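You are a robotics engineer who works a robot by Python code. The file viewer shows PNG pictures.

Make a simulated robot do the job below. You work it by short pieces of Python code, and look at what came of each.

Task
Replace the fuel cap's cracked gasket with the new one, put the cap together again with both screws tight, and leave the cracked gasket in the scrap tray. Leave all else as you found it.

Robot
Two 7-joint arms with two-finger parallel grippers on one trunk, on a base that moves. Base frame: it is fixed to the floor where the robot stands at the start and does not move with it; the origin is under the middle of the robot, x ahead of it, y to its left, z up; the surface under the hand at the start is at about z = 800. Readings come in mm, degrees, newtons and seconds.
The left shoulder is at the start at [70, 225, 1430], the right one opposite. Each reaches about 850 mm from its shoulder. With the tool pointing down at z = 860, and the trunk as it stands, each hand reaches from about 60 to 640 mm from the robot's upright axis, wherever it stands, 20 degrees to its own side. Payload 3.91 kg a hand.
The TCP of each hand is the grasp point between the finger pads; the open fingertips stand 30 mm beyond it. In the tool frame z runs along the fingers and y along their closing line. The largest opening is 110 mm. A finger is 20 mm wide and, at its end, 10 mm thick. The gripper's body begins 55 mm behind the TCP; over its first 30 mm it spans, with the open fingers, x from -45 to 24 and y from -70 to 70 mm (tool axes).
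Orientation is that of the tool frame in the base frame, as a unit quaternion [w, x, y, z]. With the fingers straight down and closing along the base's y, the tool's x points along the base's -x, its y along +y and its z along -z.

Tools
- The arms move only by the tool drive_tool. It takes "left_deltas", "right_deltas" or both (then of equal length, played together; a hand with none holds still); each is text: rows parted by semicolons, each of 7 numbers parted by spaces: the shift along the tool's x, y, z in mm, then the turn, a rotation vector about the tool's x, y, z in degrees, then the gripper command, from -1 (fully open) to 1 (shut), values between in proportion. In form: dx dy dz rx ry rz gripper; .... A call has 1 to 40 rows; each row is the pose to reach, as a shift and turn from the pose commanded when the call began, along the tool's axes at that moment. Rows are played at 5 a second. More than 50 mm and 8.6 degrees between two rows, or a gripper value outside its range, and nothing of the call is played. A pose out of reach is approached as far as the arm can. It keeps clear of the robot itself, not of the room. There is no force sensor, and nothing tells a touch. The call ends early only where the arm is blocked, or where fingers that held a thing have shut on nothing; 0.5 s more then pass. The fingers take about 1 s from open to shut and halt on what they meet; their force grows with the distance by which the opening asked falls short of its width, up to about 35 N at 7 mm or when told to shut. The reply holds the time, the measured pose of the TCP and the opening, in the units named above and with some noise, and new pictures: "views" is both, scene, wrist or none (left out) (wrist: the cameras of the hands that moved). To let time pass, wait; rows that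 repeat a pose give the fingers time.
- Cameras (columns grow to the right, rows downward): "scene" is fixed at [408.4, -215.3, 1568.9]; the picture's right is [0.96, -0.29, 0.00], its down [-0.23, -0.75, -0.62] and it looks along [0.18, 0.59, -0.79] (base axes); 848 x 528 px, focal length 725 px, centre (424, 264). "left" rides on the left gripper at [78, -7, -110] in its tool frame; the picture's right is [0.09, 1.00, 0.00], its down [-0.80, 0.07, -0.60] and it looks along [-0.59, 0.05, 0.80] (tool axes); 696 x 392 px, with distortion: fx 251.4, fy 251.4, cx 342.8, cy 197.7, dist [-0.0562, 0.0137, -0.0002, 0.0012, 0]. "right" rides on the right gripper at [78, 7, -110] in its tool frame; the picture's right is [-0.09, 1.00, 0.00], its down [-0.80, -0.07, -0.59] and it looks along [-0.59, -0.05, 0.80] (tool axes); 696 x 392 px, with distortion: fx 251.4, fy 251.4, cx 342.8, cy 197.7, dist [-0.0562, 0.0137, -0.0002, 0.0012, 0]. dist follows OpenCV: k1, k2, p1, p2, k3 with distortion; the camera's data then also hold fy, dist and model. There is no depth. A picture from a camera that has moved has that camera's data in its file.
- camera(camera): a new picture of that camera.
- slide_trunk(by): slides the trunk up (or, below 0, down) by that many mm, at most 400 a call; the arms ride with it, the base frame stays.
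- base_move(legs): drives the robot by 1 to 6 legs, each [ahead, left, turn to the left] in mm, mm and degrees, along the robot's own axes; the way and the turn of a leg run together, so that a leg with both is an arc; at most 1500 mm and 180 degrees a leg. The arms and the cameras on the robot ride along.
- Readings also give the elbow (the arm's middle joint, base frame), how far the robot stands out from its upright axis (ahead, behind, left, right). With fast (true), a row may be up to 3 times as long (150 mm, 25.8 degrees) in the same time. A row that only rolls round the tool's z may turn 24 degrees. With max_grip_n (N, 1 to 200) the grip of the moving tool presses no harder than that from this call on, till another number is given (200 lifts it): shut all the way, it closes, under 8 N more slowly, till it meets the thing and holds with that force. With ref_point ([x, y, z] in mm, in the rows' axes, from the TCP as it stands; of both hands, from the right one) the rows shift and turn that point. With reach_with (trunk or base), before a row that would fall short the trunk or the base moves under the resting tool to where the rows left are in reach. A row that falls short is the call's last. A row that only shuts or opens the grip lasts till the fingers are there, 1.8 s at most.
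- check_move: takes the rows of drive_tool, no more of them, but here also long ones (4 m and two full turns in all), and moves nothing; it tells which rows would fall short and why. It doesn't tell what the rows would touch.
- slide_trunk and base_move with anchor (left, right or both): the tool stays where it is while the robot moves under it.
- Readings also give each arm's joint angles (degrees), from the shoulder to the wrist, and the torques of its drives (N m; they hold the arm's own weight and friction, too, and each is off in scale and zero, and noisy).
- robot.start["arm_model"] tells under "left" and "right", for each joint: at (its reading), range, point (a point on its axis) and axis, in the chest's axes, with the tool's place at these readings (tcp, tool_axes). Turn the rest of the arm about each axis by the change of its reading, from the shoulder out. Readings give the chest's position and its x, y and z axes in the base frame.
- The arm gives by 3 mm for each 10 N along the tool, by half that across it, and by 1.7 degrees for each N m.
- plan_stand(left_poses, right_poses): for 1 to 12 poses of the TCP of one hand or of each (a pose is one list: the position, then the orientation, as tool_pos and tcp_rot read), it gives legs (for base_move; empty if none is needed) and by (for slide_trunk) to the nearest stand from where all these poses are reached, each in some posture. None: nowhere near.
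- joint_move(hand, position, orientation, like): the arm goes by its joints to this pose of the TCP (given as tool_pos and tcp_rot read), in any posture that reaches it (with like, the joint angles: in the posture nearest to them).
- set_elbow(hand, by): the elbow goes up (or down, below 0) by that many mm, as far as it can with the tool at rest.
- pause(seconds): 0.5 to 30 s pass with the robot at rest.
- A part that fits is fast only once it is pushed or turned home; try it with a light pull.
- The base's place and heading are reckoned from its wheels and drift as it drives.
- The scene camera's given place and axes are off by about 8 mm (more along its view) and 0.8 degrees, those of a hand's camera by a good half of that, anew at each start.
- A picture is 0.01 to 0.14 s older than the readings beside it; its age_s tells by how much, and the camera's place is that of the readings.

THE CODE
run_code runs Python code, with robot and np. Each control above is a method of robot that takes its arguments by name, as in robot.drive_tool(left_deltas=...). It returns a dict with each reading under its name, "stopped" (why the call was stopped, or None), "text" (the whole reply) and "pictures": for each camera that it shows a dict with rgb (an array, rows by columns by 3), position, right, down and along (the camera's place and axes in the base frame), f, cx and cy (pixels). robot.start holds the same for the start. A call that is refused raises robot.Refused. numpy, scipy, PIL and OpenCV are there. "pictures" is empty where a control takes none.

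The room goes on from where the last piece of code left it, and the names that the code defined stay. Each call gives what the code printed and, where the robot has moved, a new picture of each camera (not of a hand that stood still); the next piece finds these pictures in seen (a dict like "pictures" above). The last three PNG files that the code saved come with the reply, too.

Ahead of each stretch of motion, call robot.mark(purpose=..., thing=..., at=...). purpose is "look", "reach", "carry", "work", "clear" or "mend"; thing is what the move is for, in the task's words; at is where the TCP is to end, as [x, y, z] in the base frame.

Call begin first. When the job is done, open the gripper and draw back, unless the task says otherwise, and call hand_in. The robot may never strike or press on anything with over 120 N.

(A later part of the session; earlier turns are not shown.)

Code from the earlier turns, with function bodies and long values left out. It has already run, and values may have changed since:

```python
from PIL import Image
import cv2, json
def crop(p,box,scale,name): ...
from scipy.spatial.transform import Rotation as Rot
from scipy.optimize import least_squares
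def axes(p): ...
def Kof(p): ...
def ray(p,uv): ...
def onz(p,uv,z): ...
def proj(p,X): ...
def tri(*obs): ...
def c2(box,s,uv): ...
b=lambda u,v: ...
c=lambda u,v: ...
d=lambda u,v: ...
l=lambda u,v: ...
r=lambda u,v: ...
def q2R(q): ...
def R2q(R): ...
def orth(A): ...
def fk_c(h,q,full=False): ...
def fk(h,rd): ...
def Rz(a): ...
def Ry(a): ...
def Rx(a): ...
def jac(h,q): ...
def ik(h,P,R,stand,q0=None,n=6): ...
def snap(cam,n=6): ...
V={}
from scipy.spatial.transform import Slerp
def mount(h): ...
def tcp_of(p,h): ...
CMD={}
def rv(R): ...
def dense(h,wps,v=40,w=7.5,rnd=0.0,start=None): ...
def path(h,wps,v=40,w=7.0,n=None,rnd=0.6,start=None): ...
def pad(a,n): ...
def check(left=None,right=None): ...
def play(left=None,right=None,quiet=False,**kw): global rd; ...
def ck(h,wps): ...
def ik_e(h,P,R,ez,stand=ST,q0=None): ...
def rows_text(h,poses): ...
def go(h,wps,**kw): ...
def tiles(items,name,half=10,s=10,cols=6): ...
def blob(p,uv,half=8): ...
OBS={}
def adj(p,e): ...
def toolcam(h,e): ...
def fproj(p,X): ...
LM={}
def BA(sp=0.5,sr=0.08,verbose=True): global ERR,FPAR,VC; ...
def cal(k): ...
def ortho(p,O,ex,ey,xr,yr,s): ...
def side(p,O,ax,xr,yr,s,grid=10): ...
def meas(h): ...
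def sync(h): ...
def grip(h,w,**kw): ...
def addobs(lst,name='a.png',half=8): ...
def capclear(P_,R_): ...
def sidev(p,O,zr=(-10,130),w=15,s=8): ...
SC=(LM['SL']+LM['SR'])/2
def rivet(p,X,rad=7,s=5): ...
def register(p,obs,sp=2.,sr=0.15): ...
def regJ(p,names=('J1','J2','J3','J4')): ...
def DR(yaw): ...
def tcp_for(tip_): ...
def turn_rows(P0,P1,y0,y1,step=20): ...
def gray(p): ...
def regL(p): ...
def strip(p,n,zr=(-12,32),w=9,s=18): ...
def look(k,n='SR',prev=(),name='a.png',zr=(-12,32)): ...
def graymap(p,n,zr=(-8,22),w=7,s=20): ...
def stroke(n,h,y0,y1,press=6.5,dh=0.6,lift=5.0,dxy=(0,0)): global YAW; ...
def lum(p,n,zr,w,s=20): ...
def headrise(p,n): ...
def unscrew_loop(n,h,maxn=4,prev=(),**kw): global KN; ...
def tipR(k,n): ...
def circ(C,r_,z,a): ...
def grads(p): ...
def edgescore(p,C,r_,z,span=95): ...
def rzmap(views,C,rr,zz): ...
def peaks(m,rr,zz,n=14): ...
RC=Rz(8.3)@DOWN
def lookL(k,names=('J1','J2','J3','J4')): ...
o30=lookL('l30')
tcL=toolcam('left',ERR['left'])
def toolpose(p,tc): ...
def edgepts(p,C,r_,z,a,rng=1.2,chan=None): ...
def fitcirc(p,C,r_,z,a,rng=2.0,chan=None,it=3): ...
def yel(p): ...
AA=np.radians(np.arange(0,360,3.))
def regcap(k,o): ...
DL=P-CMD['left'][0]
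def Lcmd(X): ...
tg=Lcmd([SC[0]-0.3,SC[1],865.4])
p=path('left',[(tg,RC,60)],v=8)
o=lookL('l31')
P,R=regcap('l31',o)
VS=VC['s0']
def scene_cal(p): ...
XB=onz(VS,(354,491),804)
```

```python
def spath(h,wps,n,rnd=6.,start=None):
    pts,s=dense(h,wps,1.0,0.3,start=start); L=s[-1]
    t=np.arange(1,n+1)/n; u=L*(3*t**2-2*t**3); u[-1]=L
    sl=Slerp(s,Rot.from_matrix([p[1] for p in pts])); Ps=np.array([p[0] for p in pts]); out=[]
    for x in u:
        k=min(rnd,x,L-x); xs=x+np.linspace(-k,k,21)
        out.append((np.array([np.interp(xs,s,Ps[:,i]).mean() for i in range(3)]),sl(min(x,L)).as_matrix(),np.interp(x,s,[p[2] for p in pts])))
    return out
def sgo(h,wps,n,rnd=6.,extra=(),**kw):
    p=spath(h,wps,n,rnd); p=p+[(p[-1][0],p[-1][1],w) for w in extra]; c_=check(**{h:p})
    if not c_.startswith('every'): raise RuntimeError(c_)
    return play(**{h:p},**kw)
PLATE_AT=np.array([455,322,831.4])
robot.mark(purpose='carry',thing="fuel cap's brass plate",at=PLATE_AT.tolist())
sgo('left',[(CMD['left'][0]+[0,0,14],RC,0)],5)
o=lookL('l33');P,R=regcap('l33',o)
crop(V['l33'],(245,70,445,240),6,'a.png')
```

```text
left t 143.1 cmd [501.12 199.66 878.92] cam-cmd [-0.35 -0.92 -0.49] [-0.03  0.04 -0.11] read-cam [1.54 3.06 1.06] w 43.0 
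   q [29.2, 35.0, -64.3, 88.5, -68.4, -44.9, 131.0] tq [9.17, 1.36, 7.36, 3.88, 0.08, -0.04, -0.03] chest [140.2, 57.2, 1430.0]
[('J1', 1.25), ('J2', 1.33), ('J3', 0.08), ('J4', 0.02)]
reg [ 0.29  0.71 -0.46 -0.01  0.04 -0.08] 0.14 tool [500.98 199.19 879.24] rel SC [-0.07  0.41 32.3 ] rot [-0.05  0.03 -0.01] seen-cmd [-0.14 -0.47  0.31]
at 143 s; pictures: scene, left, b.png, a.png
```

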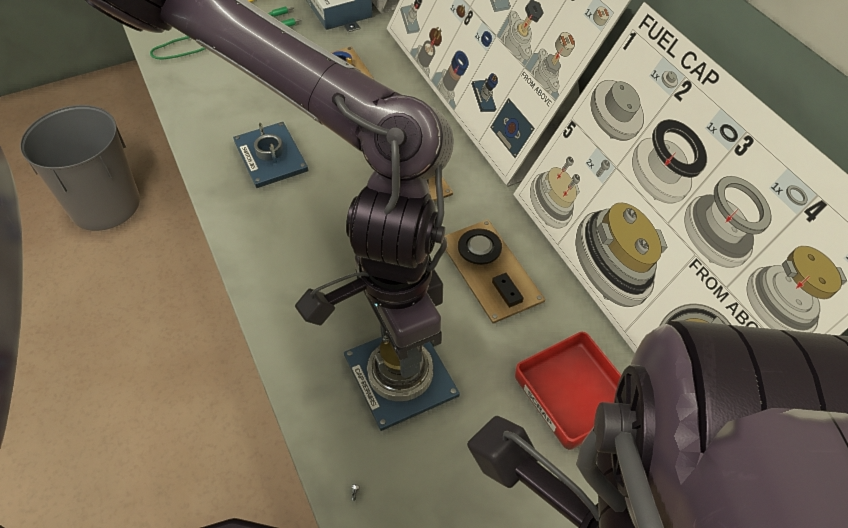

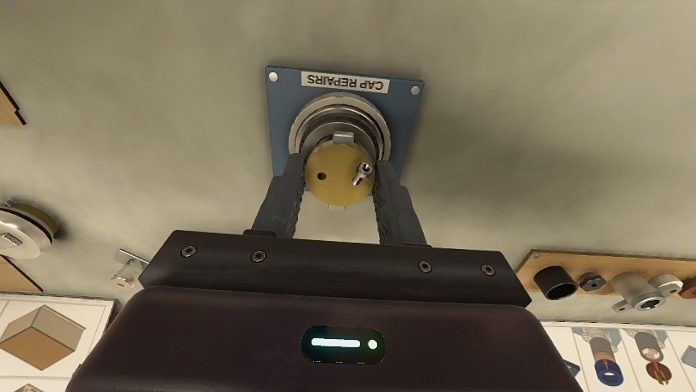

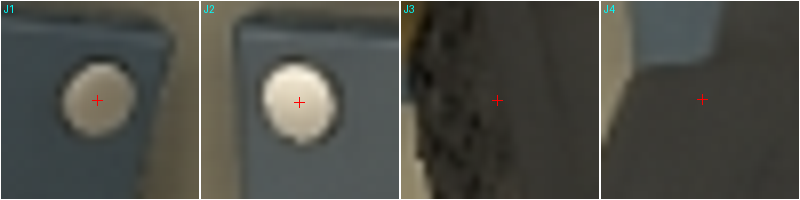

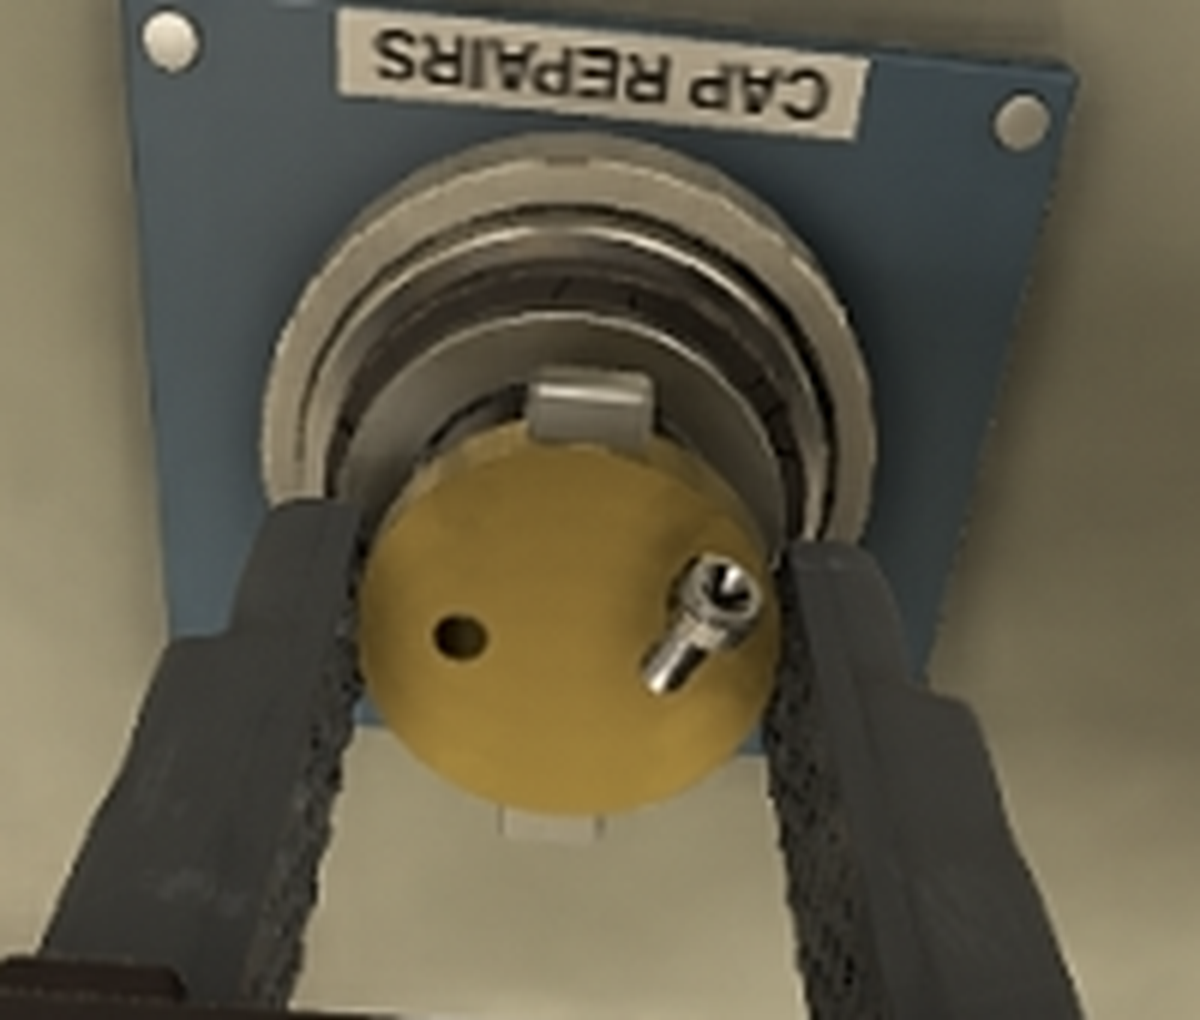

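```python
DL=np.array([-0.3,-0.4,0.35])
z0=CMD['left'][0][2]
sgo('left',[(np.r_[Lcmd(PLATE_AT)[:2]*0.6+CMD['left'][0][:2]*0.4,z0-3],RC,0),(Lcmd(PLATE_AT+[0,0,20]),RC,0),(Lcmd(PLATE_AT+[0,0,3]),RC,0)],18,rnd=14)
o=lookL('l34');P,R=regcap('l34',o)
crop(V['l34'],(100,110,260,240),8,'a.png')
# bench height from the jig plate's lower edge, seen in the scene and side views
V['s34']=snap('scene',3);crop(V['s34'],(360,325,445,410),12,'c.png')
```

```text
left t 147.7 cmd [455.3  322.4  834.05] cam-cmd [ 0.79 -0.27 -0.45] [-0.17  0.19 -0.14] read-cam [ 1.21  0.07 -0.  ] w 43.0 
   q [20.5, 52.6, -66.0, 90.8, -49.6, -35.0, 113.9] tq [7.31, 4.89, 6.76, 3.06, 0.15, -0.17, -0.04] chest [138.9, 59.0, 1430.0]
[('J1', 2.08), ('J2', 0.9)]
reg [-0.84  0.2  -0.58  0.   -0.   -0.09] 0.12 tool [456.11 321.26 834.19] rel SC [-44.95 122.47 -12.75] rot [-0.23  0.18 -0.07] seen-cmd [ 0.81 -1.14  0.14]
at 148 s; pictures: scene, left, b.png, a.png, c.png
```

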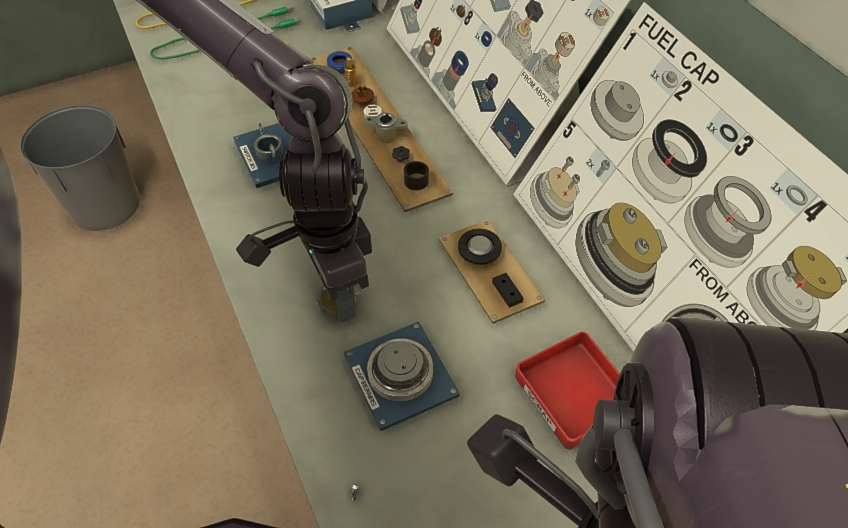

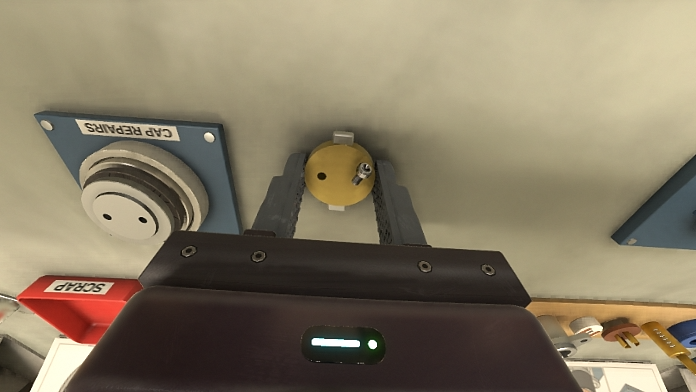

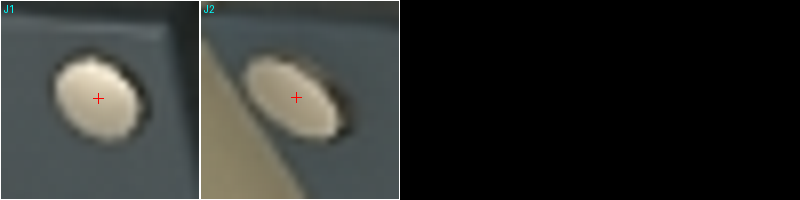

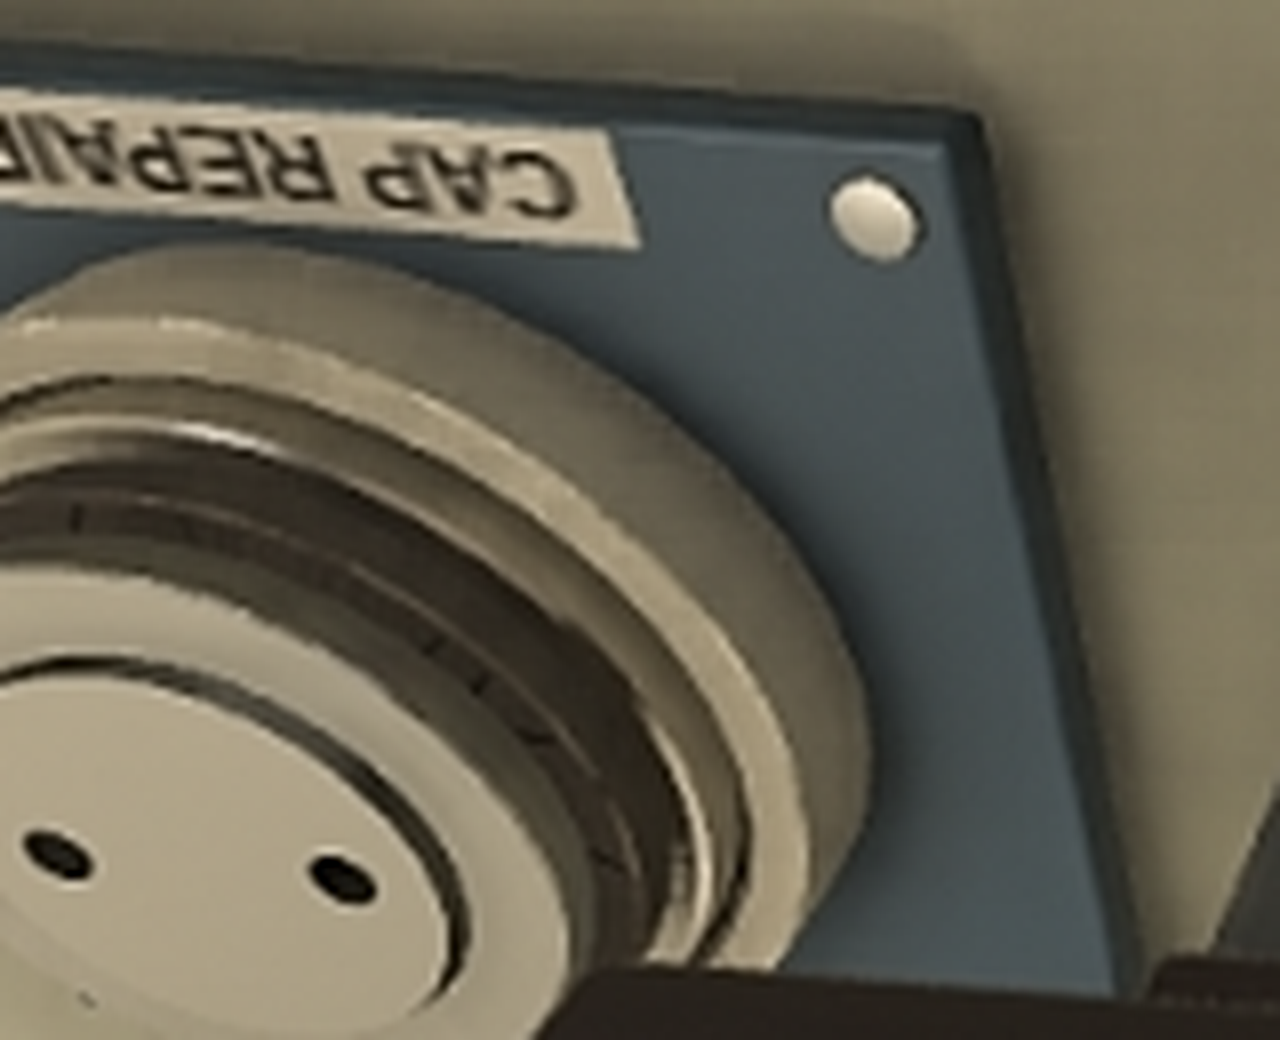

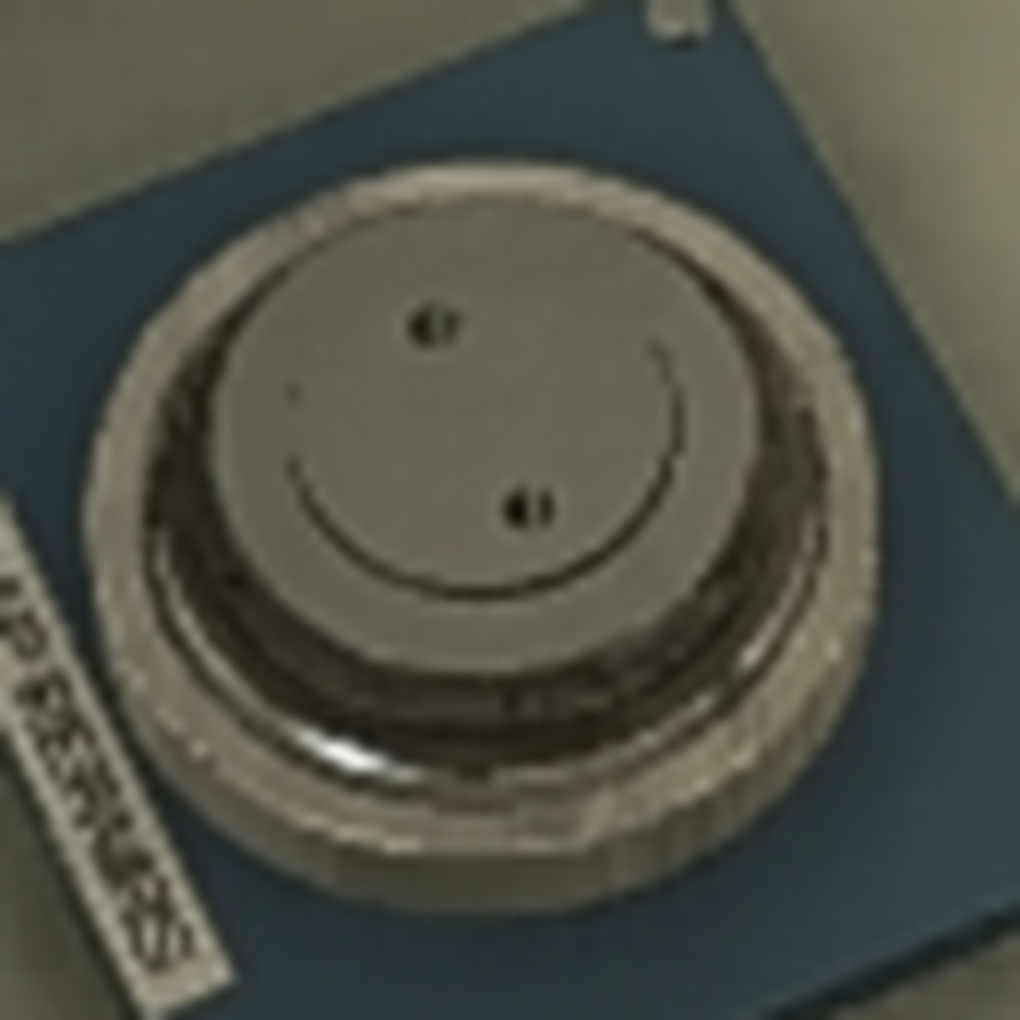

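```python
p=VC['l34'];T_=onz(p,c2((100,110),8,(948,146)),806.6)
zs=np.arange(797,805,0.1);zb=zs[np.argmin([np.linalg.norm(onz(p,c2((100,110),8,(988,110)),z)[:2]-T_[:2]) for z in zs])];print('bench z',zb)
VC['s34']=scene_cal(V['s34'])
print('holes',tri((p,c2((100,110),8,(344,880))),(VS,c2((360,325),12,(433,326)))),tri((p,c2((100,110),8,(59,855))),(VS,c2((360,325),12,(528,510)))))
assert 800<zb<802.5
P0=CMD['left'][0]; Pd=P0-[0,0,3.0+(801.3-zb)*0.5]
play([(P0+(Pd-P0)*t,RC,0) for t in(0.4,0.8,1)]+[(Pd,RC,w) for w in(38,44,50,58)])
PLATE_PARK=Pd.copy()
o=lookL('l35');P,R=regcap('l35',o)
crop(V['l35'],(280,110,400,230),8,'a.png')
```

```text
bench z 799.2000000000005
holes (array([499.99, 209.19, 835.43]), array([0.07, 0.07])) (array([502.88, 187.39, 835.42]), array([0.07, 0.07]))
Traceback (most recent call last):
  File "code55", line 6, in <module>
    assert 800<zb<802.5
           ^^^^^^^^^^^^
AssertionError
at 148 s; pictures: none, as the robot has not moved
```

```python
P0=CMD['left'][0]; Pd=P0-[0,0,4.0]
play([(P0+(Pd-P0)*t,RC,0) for t in(0.4,0.8,1)])
o=lookL('l35a');P,R=regcap('l35a',o)
robot.mark(purpose='clear',thing="fuel cap's brass plate",at=Pd.tolist())
play([(Pd,RC,w) for w in(40,45,51,58)])
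PLATE_PARK=Pd.copy()
o=lookL('l35');P,R=regcap('l35',o)
Image.fromarray(np.hstack([cv2.resize(V[k]['rgb'][120:220,295:385],None,fx=5,fy=5,interpolation=cv2.INTER_CUBIC) for k in('l34','l35a','l35')])).save('a.png')
```

```text
left t 148.5 cmd [455.3  322.4  830.05] cam-cmd [ 0.29 -2.07 -0.4 ] [-0.11  0.16 -0.  ] read-cam [1.21 2.37 0.55] w 43.0 
   q [20.4, 52.2, -66.2, 90.1, -49.0, -34.9, 113.4] tq [6.42, 5.02, 6.35, 2.52, 0.2, -0.3, -0.04] chest [138.8, 58.9, 1430.1]
[('J1', 2.11), ('J2', 0.94)]
reg [ 0.76  0.97 -1.14 -0.01 -0.02 -0.01] 0.04 tool [455.55 321.04 831.15] rel SC [-45.5  122.26 -15.79] rot [-0.14  0.15 -0.  ] seen-cmd [ 0.25 -1.36  1.1 ]
left t 150.1 cmd [455.3  322.4  830.05] cam-cmd [ 0.63 -2.12 -0.2 ] [-0.09  0.17 -0.15] read-cam [0.47 2.72 0.65] w 57.8 
   q [20.5, 52.2, -66.2, 90.0, -49.2, -35.1, 113.5] tq [6.94, 4.77, 6.59, 3.07, 0.19, 0.41, -0.05] chest [138.4, 59.3, 1430.0]
[('J1', 2.06), ('J2', 1.01)]
reg [ 1.21  0.27 -0.32  0.    0.   -0.04] 0.05 tool [455.68 321.48 830.27] rel SC [-45.38 122.69 -16.68] rot [-0.11  0.16 -0.11] seen-cmd [ 0.38 -0.92  0.22]
at 150 s; pictures: scene, left, b.png, a.png
```

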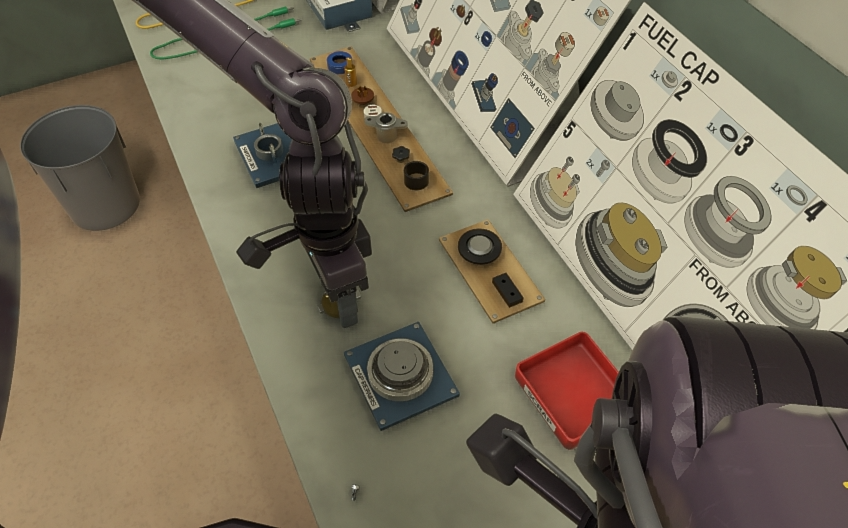

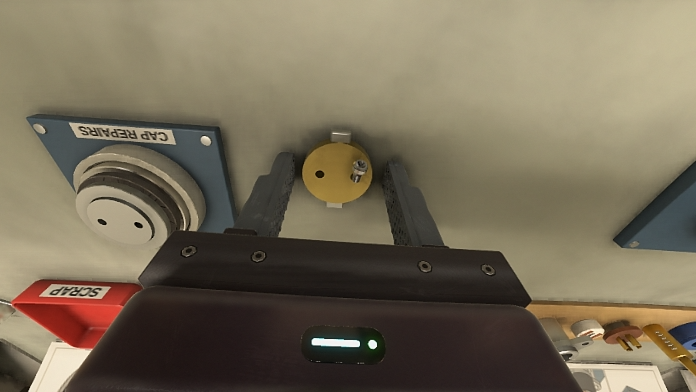

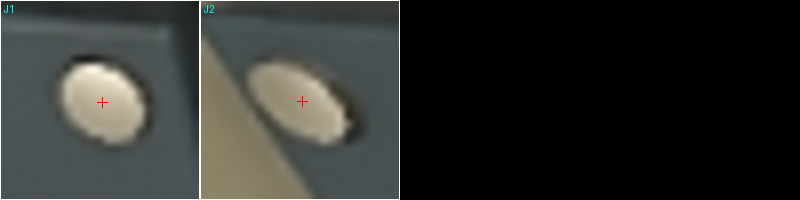

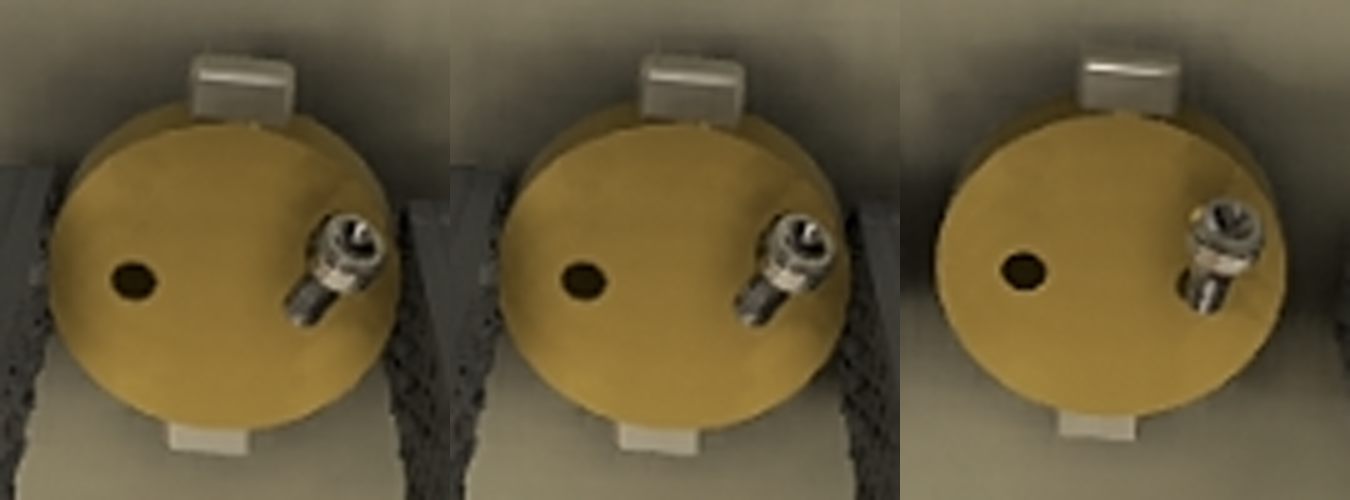

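```python
DL=np.array([-0.3,-0.5,0.35])
robot.mark(purpose='reach',thing="fuel cap's steel ring",at=[SC[0],SC[1],859])
sgo('left',[(CMD['left'][0]+[0,0,44],RC,62),(Lcmd([SC[0]-5,SC[1]+15,880]),RC,70),(Lcmd([SC[0],SC[1],870]),RC,70)],11,rnd=12)
o=lookL('l36');P,R=regcap('l36',o);V['s36']=snap('scene',4);VC['s36']=scene_cal(V['s36'])
crop(V['l36'],(470,40,620,170),8,'a.png');crop(V['s36'],(305,265,375,335),14,'c.png');crop(V['l36'],(270,90,410,220),8,'b.png')
```

```text
left t 152.7 cmd [501.35 199.29 869.65] cam-cmd [-0.57  0.16  1.09] [-0.02 -0.03 -0.04] read-cam [-0.48 -0.45 -1.24] w 68.8 
   q [28.8, 34.5, -64.9, 87.0, -66.1, -45.0, 129.1] tq [9.13, 1.3, 7.08, 4.3, -0.06, -0.13, 0.01] chest [139.8, 57.4, 1430.3]
[('J1', 1.32), ('J2', 1.25), ('J3', 0.7), ('J4', 0.4)]
reg [-1.42 -0.69  0.06 -0.02  0.01 -0.05] 0.21 tool [500.65 198.   870.32] rel SC [-0.41 -0.79 23.38] rot [-0.03 -0.06  0.01] seen-cmd [-0.71 -1.29  0.67]
at 153 s; pictures: scene, left, a.png, c.png, b.png
```

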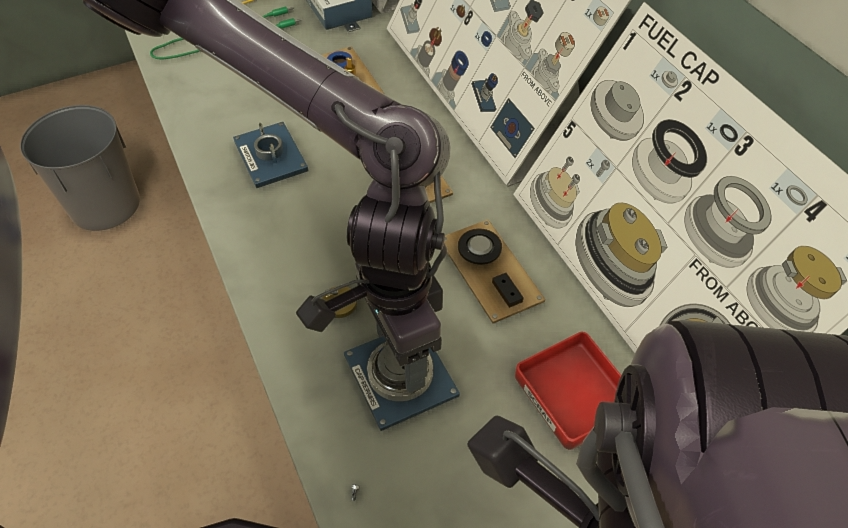

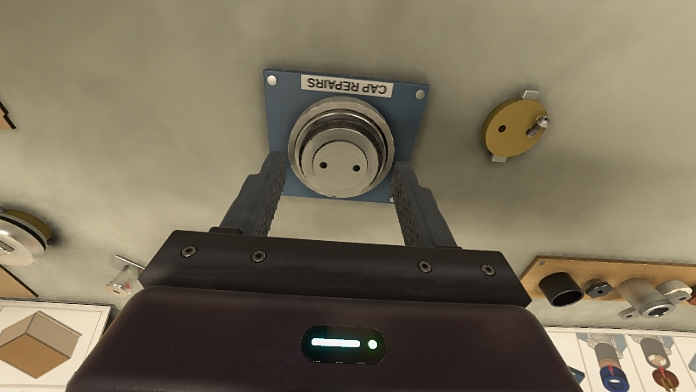

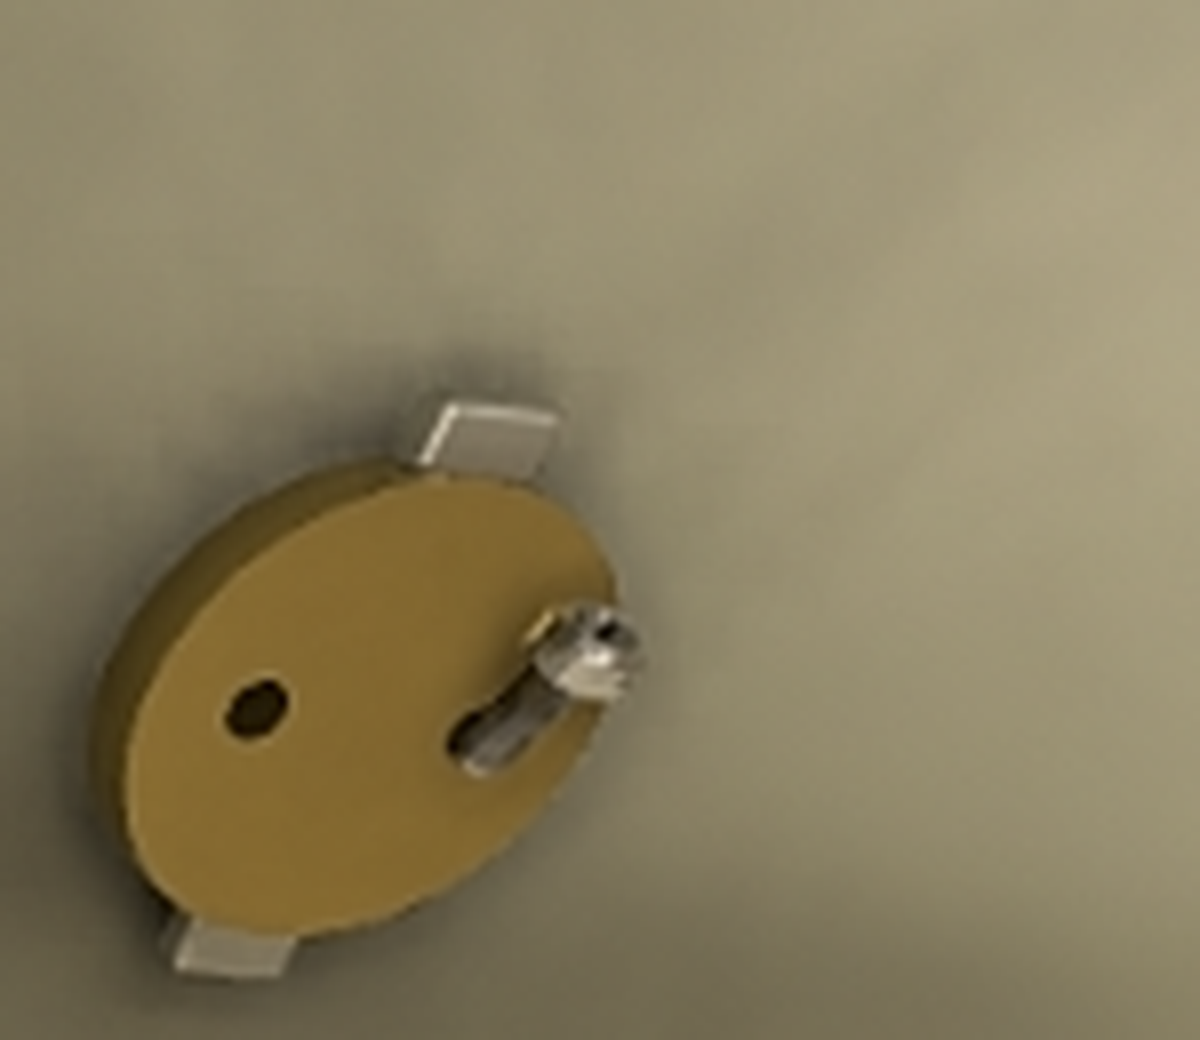

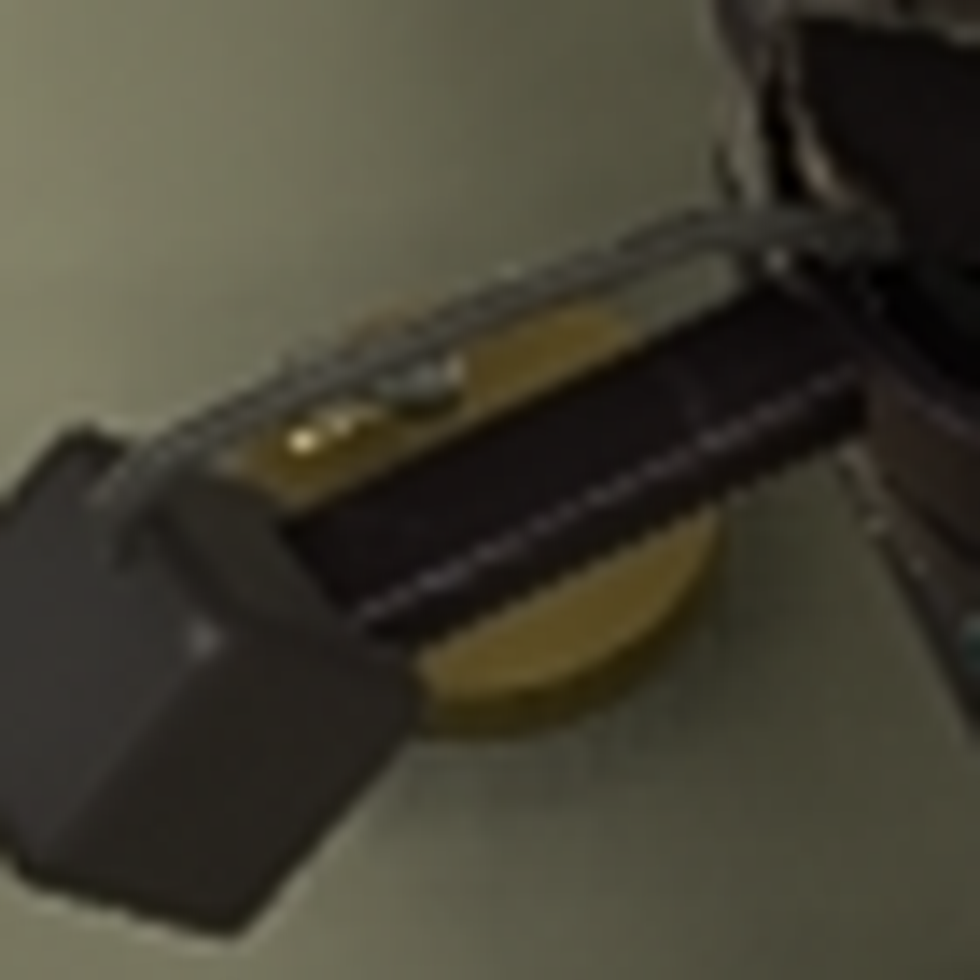

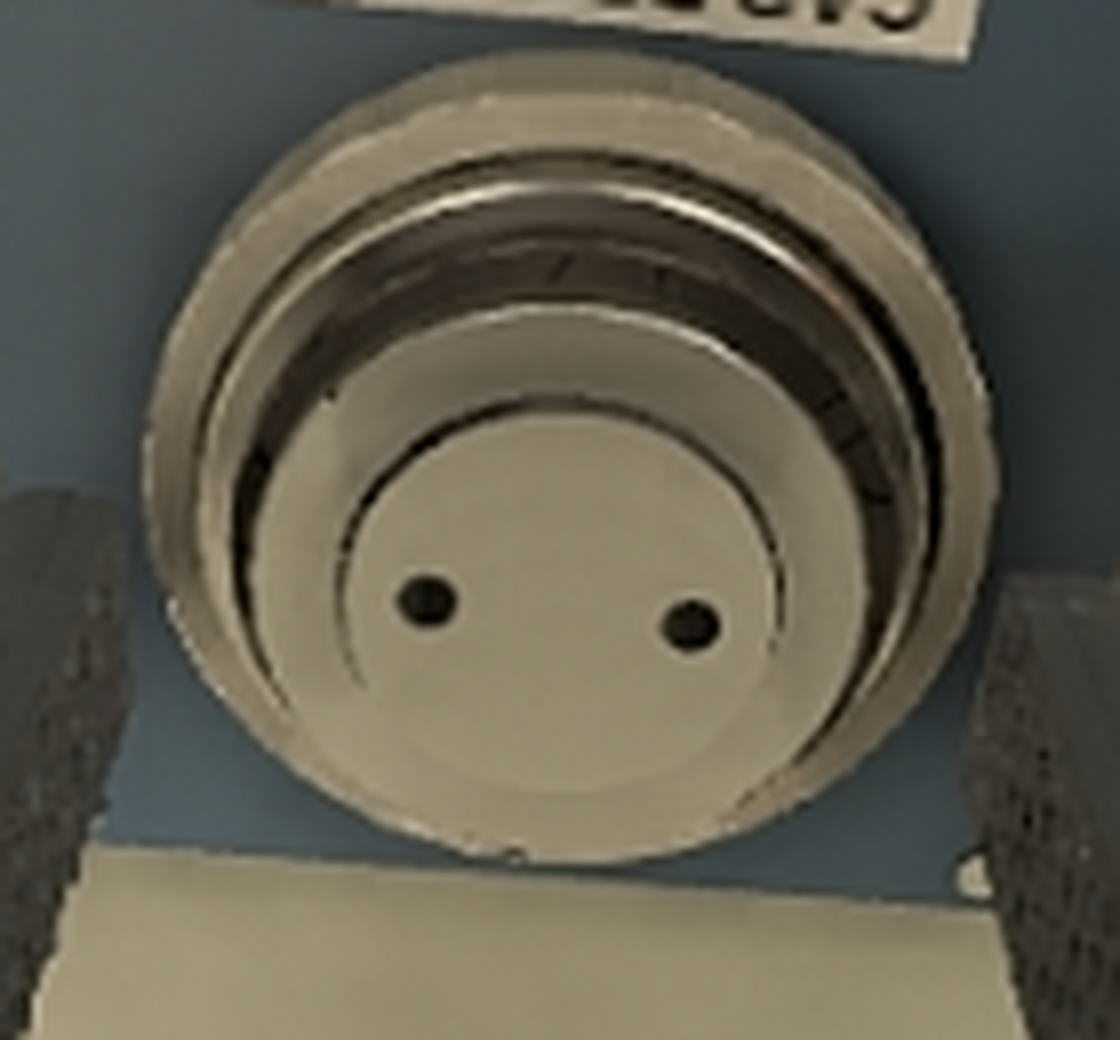

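```python
def dark(p,uv,half=8):
    u0,v0=int(round(uv[0]))-half,int(round(uv[1]))-half; k=6
    a=cv2.resize(p['f32'][v0:v0+2*half+1,u0:u0+2*half+1,:2].mean(2),None,fx=k,fy=k,interpolation=cv2.INTER_CUBIC)
    cy,cx=int((uv[1]-v0+.5)*k),int((uv[0]-u0+.5)*k); lo=np.median(a[cy-5:cy+6,cx-5:cx+6]); hi=np.percentile(a,60)
    n,lab,st,ce=cv2.connectedComponentsWithStats((a<(lo+hi)/2).astype(np.uint8)); j=lab[cy,cx]; assert j>0 and lo<0.7*hi
    return np.array([u0+(ce[j,0]+.5)/k-.5,v0+(ce[j,1]+.5)/k-.5])
TL0,TR0=np.array([499.9,209.3,835.4]),np.array([502.9,187.5,835.4])
for n,X in(('TL',TL0),('TR',TR0)):
    ob=[(VC[k],dark(V[k],proj(VC[k],X))) for k in('l34','l35','l35a','l36')]
    print(n,tri(*ob),[onz(p,uv,835.3)[:2] for p,uv in ob])
    for k,(p,uv) in zip(('l34','l35','l35a','l36'),ob): OBS[(k,n)]=uv
OBS[('s0','TL')]=np.array(c2((360,325),12,(433,326)));OBS[('s0','TR')]=np.array(c2((360,325),12,(528,510)))
for k in('l34','l35','l35a','l36'):
    for n in('J1','J2'): OBS[(k,n)]=rivet(VC[k],LM[n])[0]
OBS[('l35','PH')]=dark(V['l35'],(319.3,173.8));OBS[('l36','PH')]=dark(V['l36'],c2((470,40),8,(257,710)))
print('PH',tri((VC['l35'],OBS[('l35','PH')]),(VC['l36'],OBS[('l36','PH')])))
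VC_old=dict(VC);LM_old=dict(LM);ERR_old=dict(ERR)
BA(1.1,0.12); VC={**VC_old,**VC}
```

```text
TL (array([499.9 , 209.12, 835.5 ]), array([0.01, 0.09, 0.1 , 0.02])) [array([500.13, 208.96]), array([500.06, 209.06]), array([500.24, 208.81]), array([499.99, 209.15])]
TR (array([502.77, 187.38, 835.5 ]), array([0.02, 0.08, 0.1 , 0.05])) [array([503.02, 187.18]), array([502.9 , 187.27]), array([503.15, 187.05]), array([502.83, 187.37])]
PH (array([458.04, 309.32, 806.9 ]), array([0., 0.]))
cost 33.89041268434821 189
{'left': array([ 2.31, -1.83, -3.34, -0.09,  0.02, -0.2 ]), 'right': array([ 3.14,  4.94,  2.18, -0.13, -0.12, -0.5 ]), 'scene': array([-5.43,  5.16, 18.25, -0.44,  0.25,  0.77])} 
sd [0.32 0.56 0.63 0.14 0.1  0.08 0.42 0.63 0.7  0.15 0.12 0.1 ] base [-1.67 -1.45 -0.02  0.01 -1.18]
l0 [-0.02 -0.17  0.23 -0.06  0.02 -0.04] rms 0.15
l1 [-0.04  0.61 -0.09 -0.03 -0.03  0.02] rms 0.11
l2 [-0.47  0.56  0.48 -0.05 -0.03  0.02] rms 0.16
l3 [0.41 0.83 0.5  0.01 0.01 0.06] rms 0.12
l34 [-0.89  0.02 -0.25 -0.01 -0.   -0.04] rms 0.08
l35 [ 1.14  0.1  -0.17 -0.    0.02 -0.01] rms 0.06
l35a [ 0.54  0.74 -0.52 -0.   -0.03 -0.  ] rms 0.08
l36 [-1.24 -0.66  0.29  0.02 -0.04 -0.02] rms 0.03
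l4 [ 0.13  0.15 -0.54  0.01  0.06 -0.04] rms 0.12
l5 [ 1.12  0.14 -0.51  0.01  0.04 -0.02] rms 0.06
l9 [ 1.31  0.38 -1.27 -0.    0.04  0.01] rms 0.05
r0 [-0.19 -0.39  0.17  0.02 -0.04  0.01] rms 0.14
r1 [ 0.3   1.07  1.04 -0.08 -0.01  0.01] rms 0.1
r2 [-0.01 -0.67 -0.04  0.05  0.02 -0.03] rms 0.21
r6 [-0.36  0.28 -0.2  -0.03 -0.03  0.01] rms 0.1
r9 [-0.22 -1.02 -1.    0.08  0.   -0.03] rms 0.11
s0 [-0.11  0.11  0.25 -0.01  0.    0.01] rms 0.13
B1 [614.3  374.93 804.82] [0.68 0.61 0.94]
B2 [677.58 384.06 804.82] [0.85 0.75 0.95]
B3 [634.17 238.85 804.86] [0.68 0.54 0.95]
B4 [697.3  248.08 804.8 ] [0.8  0.6  0.95]
J1 [450.73 240.78 807.45] [0.45 0.43 0.84]
J2 [464.7  144.13 807.4 ] [0.45 0.43 0.83]
J3 [537.58 253.28 807.42] [0.53 0.45 0.84]
J4 [551.51 156.47 807.4 ] [0.53 0.43 0.84]
K1 [583.8  448.34 804.38] [0.72 0.69 1.05]
K2 [647.03 456.89 804.38] [0.82 0.73 1.06]
PH [458.11 309.33 806.85] [0.6  0.62 1.09]
SL [499.41 209.63 847.04] [0.47 0.41 0.82]
SR [502.66 188.03 847.09] [0.47 0.42 0.83]
TL [499.87 209.14 835.59] [0.51 0.43 0.84]
TR [502.75 187.39 835.58] [0.51 0.43 0.84]
W1 [381.28 654.38 807.69] [0.97 1.46 1.51]
W2 [395.29 557.57 807.72] [0.81 1.13 1.5 ]
W4 [462.34 566.95 807.69] [0.85 1.16 1.5 ]
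at 153 s; pictures: none, as the robot has not moved
```

```python
tcL=toolcam('left',ERR['left']);tcR=toolcam('right',ERR['right']);VS=VC['s0']
CC=(LM['TL']+LM['TR'])/2; print(CC,(LM['SL']+LM['SR'])/2,np.degrees(np.arctan2(*(LM['TL']-LM['TR'])[:2][::-1]))-90); ZB=799.1
rr=np.arange(17,34,0.15);zz=np.arange(820,838,0.15)
ms=rzmap(['l34','l35','l36'],CC,rr,zz);print(peaks(sum(ms),rr,zz,12))
rr=np.arange(20,34,0.15);zz=np.arange(820,846,0.15)
ms=rzmap(['l9','l4','l5'],SC,rr,zz);print(peaks(2*ms[0]+ms[1]+ms[2],rr,zz,12))
def regL2(k,names=('J1','J2','TL','TR'),new=True,show=False):
    if new: V[k]=snap('left',4)
    p=adj(V[k],ERR['left']); o=[]
    for n in names:
        uv=proj(p,LM[n])
        if n[0]=='J' and 8<uv[1]<228 and 8<uv[0]<688:
            u,s_=rivet(p,LM[n])
            if s_>0.8: o.append((LM[n],u,n))
    q=register(p,o,1.2,0.12)[0] if o else p
    for n in names:
        if n[0]!='J':
            try: o.append((LM[n],dark(q,proj(q,LM[n])),n))
            except Exception: pass
    q,e,res=register(p,o,1.2,0.12); VC[k]=q; P,R=toolpose(q,tcL)
    print(k,[x[2] for x in o],'res',round(res,2),'tool',P,'rel CC',P-CC,'rot err',rv(R@CMD['left'][1].T),'seen-cmd',P-CMD['left'][0]); return P,R
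P,R=regL2('l36',new=False)
print('ring',fitcirc(VC['l36'],CC,26,834.2,AA,rng=1.0),'boss',fitcirc(VC['l36'],CC,18,835.5,np.radians(np.arange(90,290,3.)),rng=0.6))
```

```text
[501.31 198.26 835.58] [501.04 198.83 847.07] 7.545211809418092
[(835.6, 18.95, 2.73), (834.55, 17.75, 2.97), (833.65, 18.95, 2.99), (833.2, 25.7, 3.0), (833.05, 25.7, 3.0), (833.05, 25.55, 3.0), (832.9, 25.55, 3.0), (832.9, 25.4, 3.0), (832.45, 17.75, 2.94), (829.0, 25.7, 2.68), (822.55, 31.7, 2.65), (820.0, 33.5, 2.79)]
[(837.1, 24.05, 2.9), (834.85, 21.65, 3.27), (833.95, 25.85, 3.68), (833.2, 20.3, 2.86), (832.75, 25.85, 3.49), (828.85, 25.85, 3.61), (828.7, 28.4, 3.64), (823.45, 31.1, 3.45), (822.55, 31.7, 3.57), (821.5, 28.7, 2.89), (820.3, 29.0, 3.06), (820.0, 33.35, 3.56)]
l36 ['J1', 'J2', 'TL', 'TR'] res 0.09 tool [500.79 198.07 869.88] rel CC [-0.52 -0.19 34.3 ] rot err [-0.06 -0.03 -0.03] seen-cmd [-0.57 -1.21  0.23]
ring (array([500.89, 198.07]), np.float64(25.72329903130921), np.float64(0.11025220048773399), 110) boss (array([501.08, 198.2 ]), np.float64(17.785314072978263), np.float64(0.022321335681496635), 67)
at 153 s; pictures: none, as the robot has not moved
```

```python
DL=np.array([-0.5,-0.8,0.2])
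tg=Lcmd([500.95,198.15,859.7])
sgo('left',[(tg,RC,64)],4,extra=(59,55,51,46))
P,R=regL2('l37');crop(V['l37'],(270,90,410,220),8,'a.png')
```

```text
left t 155.7 cmd [501.45 198.95 859.5 ] cam-cmd [ 0.27 -1.59 -0.55] [-0.2  -0.01 -0.  ] read-cam [-0.22  0.94  0.65] w 55.1 
   q [28.5, 33.9, -65.6, 85.1, -63.7, -44.8, 126.9] tq [8.54, 1.26, 7.17, 3.99, 0.18, -0.08, -0.06] chest [139.8, 57.4, 1430.3]
l37 ['J1', 'J2', 'TL', 'TR'] res 0.27 tool [501.28 198.01 859.21] rel CC [-0.03 -0.25 23.63] rot err [-0.19 -0.   -0.07] seen-cmd [-0.17 -0.94 -0.29]
at 156 s; pictures: scene, left, a.png
```

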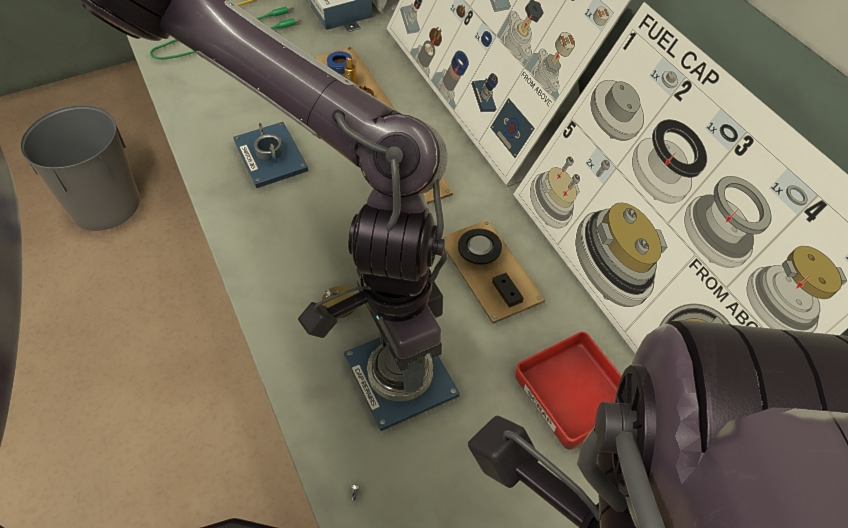

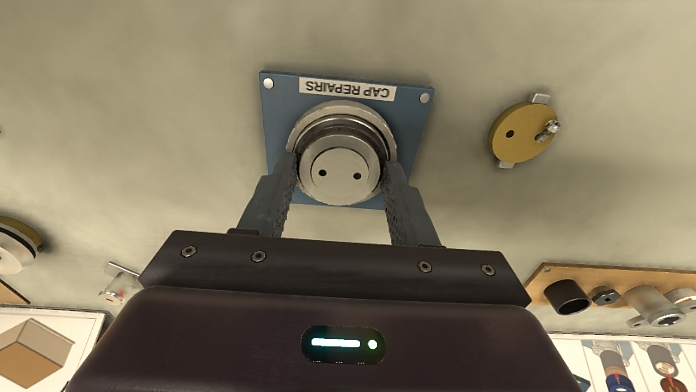

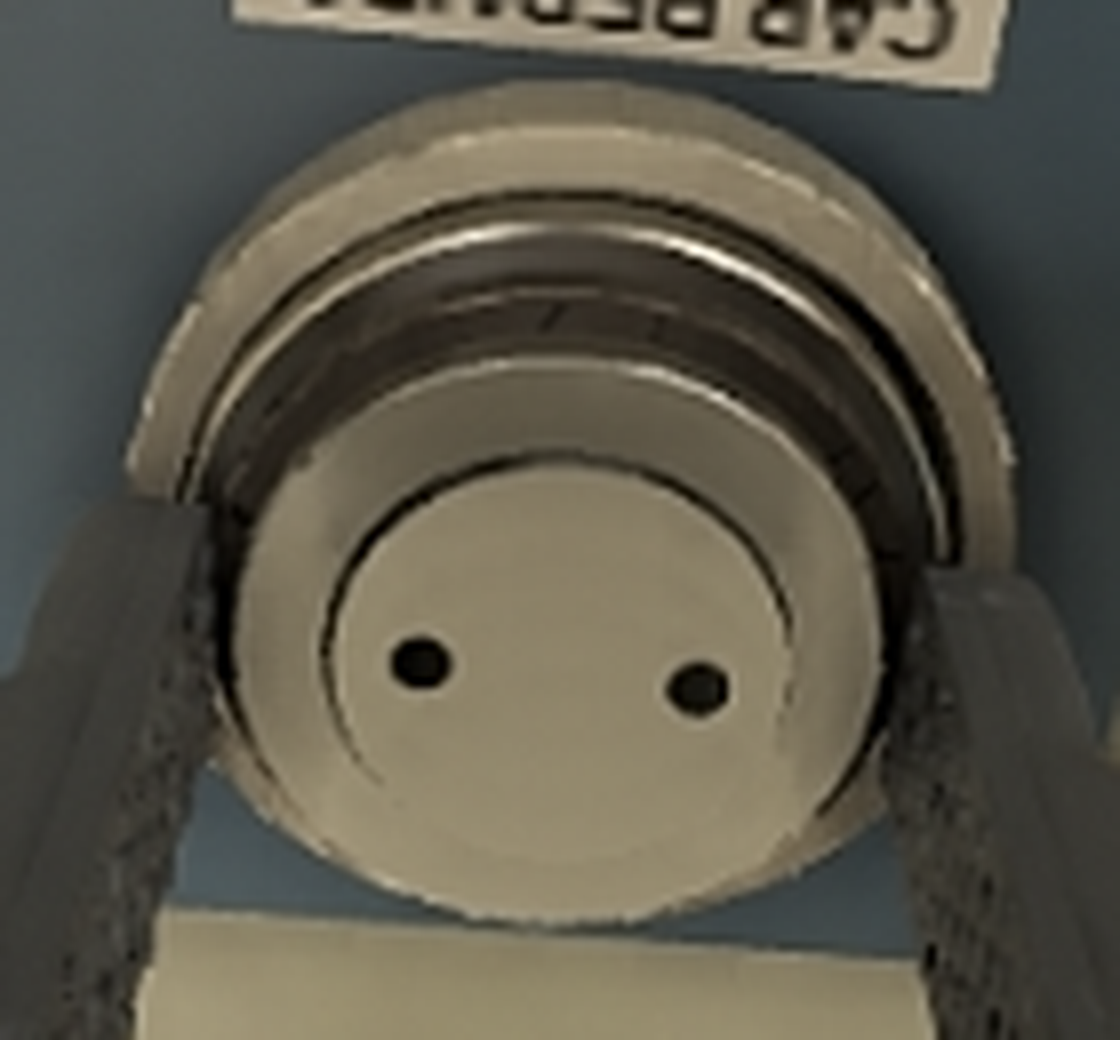

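```python
P0=CMD['left'][0];tg=P0+[0,0,1.6]
robot.mark(purpose='mend',thing="fuel cap's steel ring",at=tg.tolist())
play([(P0,RC,61),(tg,RC,61),(tg,RC,56),(tg,RC,51),(tg,RC,46)])
P,R=regL2('l38');crop(V['l38'],(270,90,410,220),8,'a.png')
```

```text
left t 158.0 cmd [501.45 198.95 861.1 ] cam-cmd [-0.52 -1.57  0.44] [ 0.02  0.05 -0.09] read-cam [ 1.17  1.42 -0.04] w 49.6 
   q [28.5, 33.9, -65.4, 85.3, -64.4, -45.0, 127.4] tq [8.79, 1.18, 6.58, 3.68, 0.11, -0.18, 0.01] chest [139.8, 57.3, 1430.3]
l38 ['J1', 'J2', 'TL', 'TR'] res 0.08 tool [501.18 197.88 861.37] rel CC [-0.12 -0.38 25.79] rot err [ 0.04  0.05 -0.08] seen-cmd [-0.27 -1.07  0.27]
at 158 s; pictures: scene, left, a.png
```

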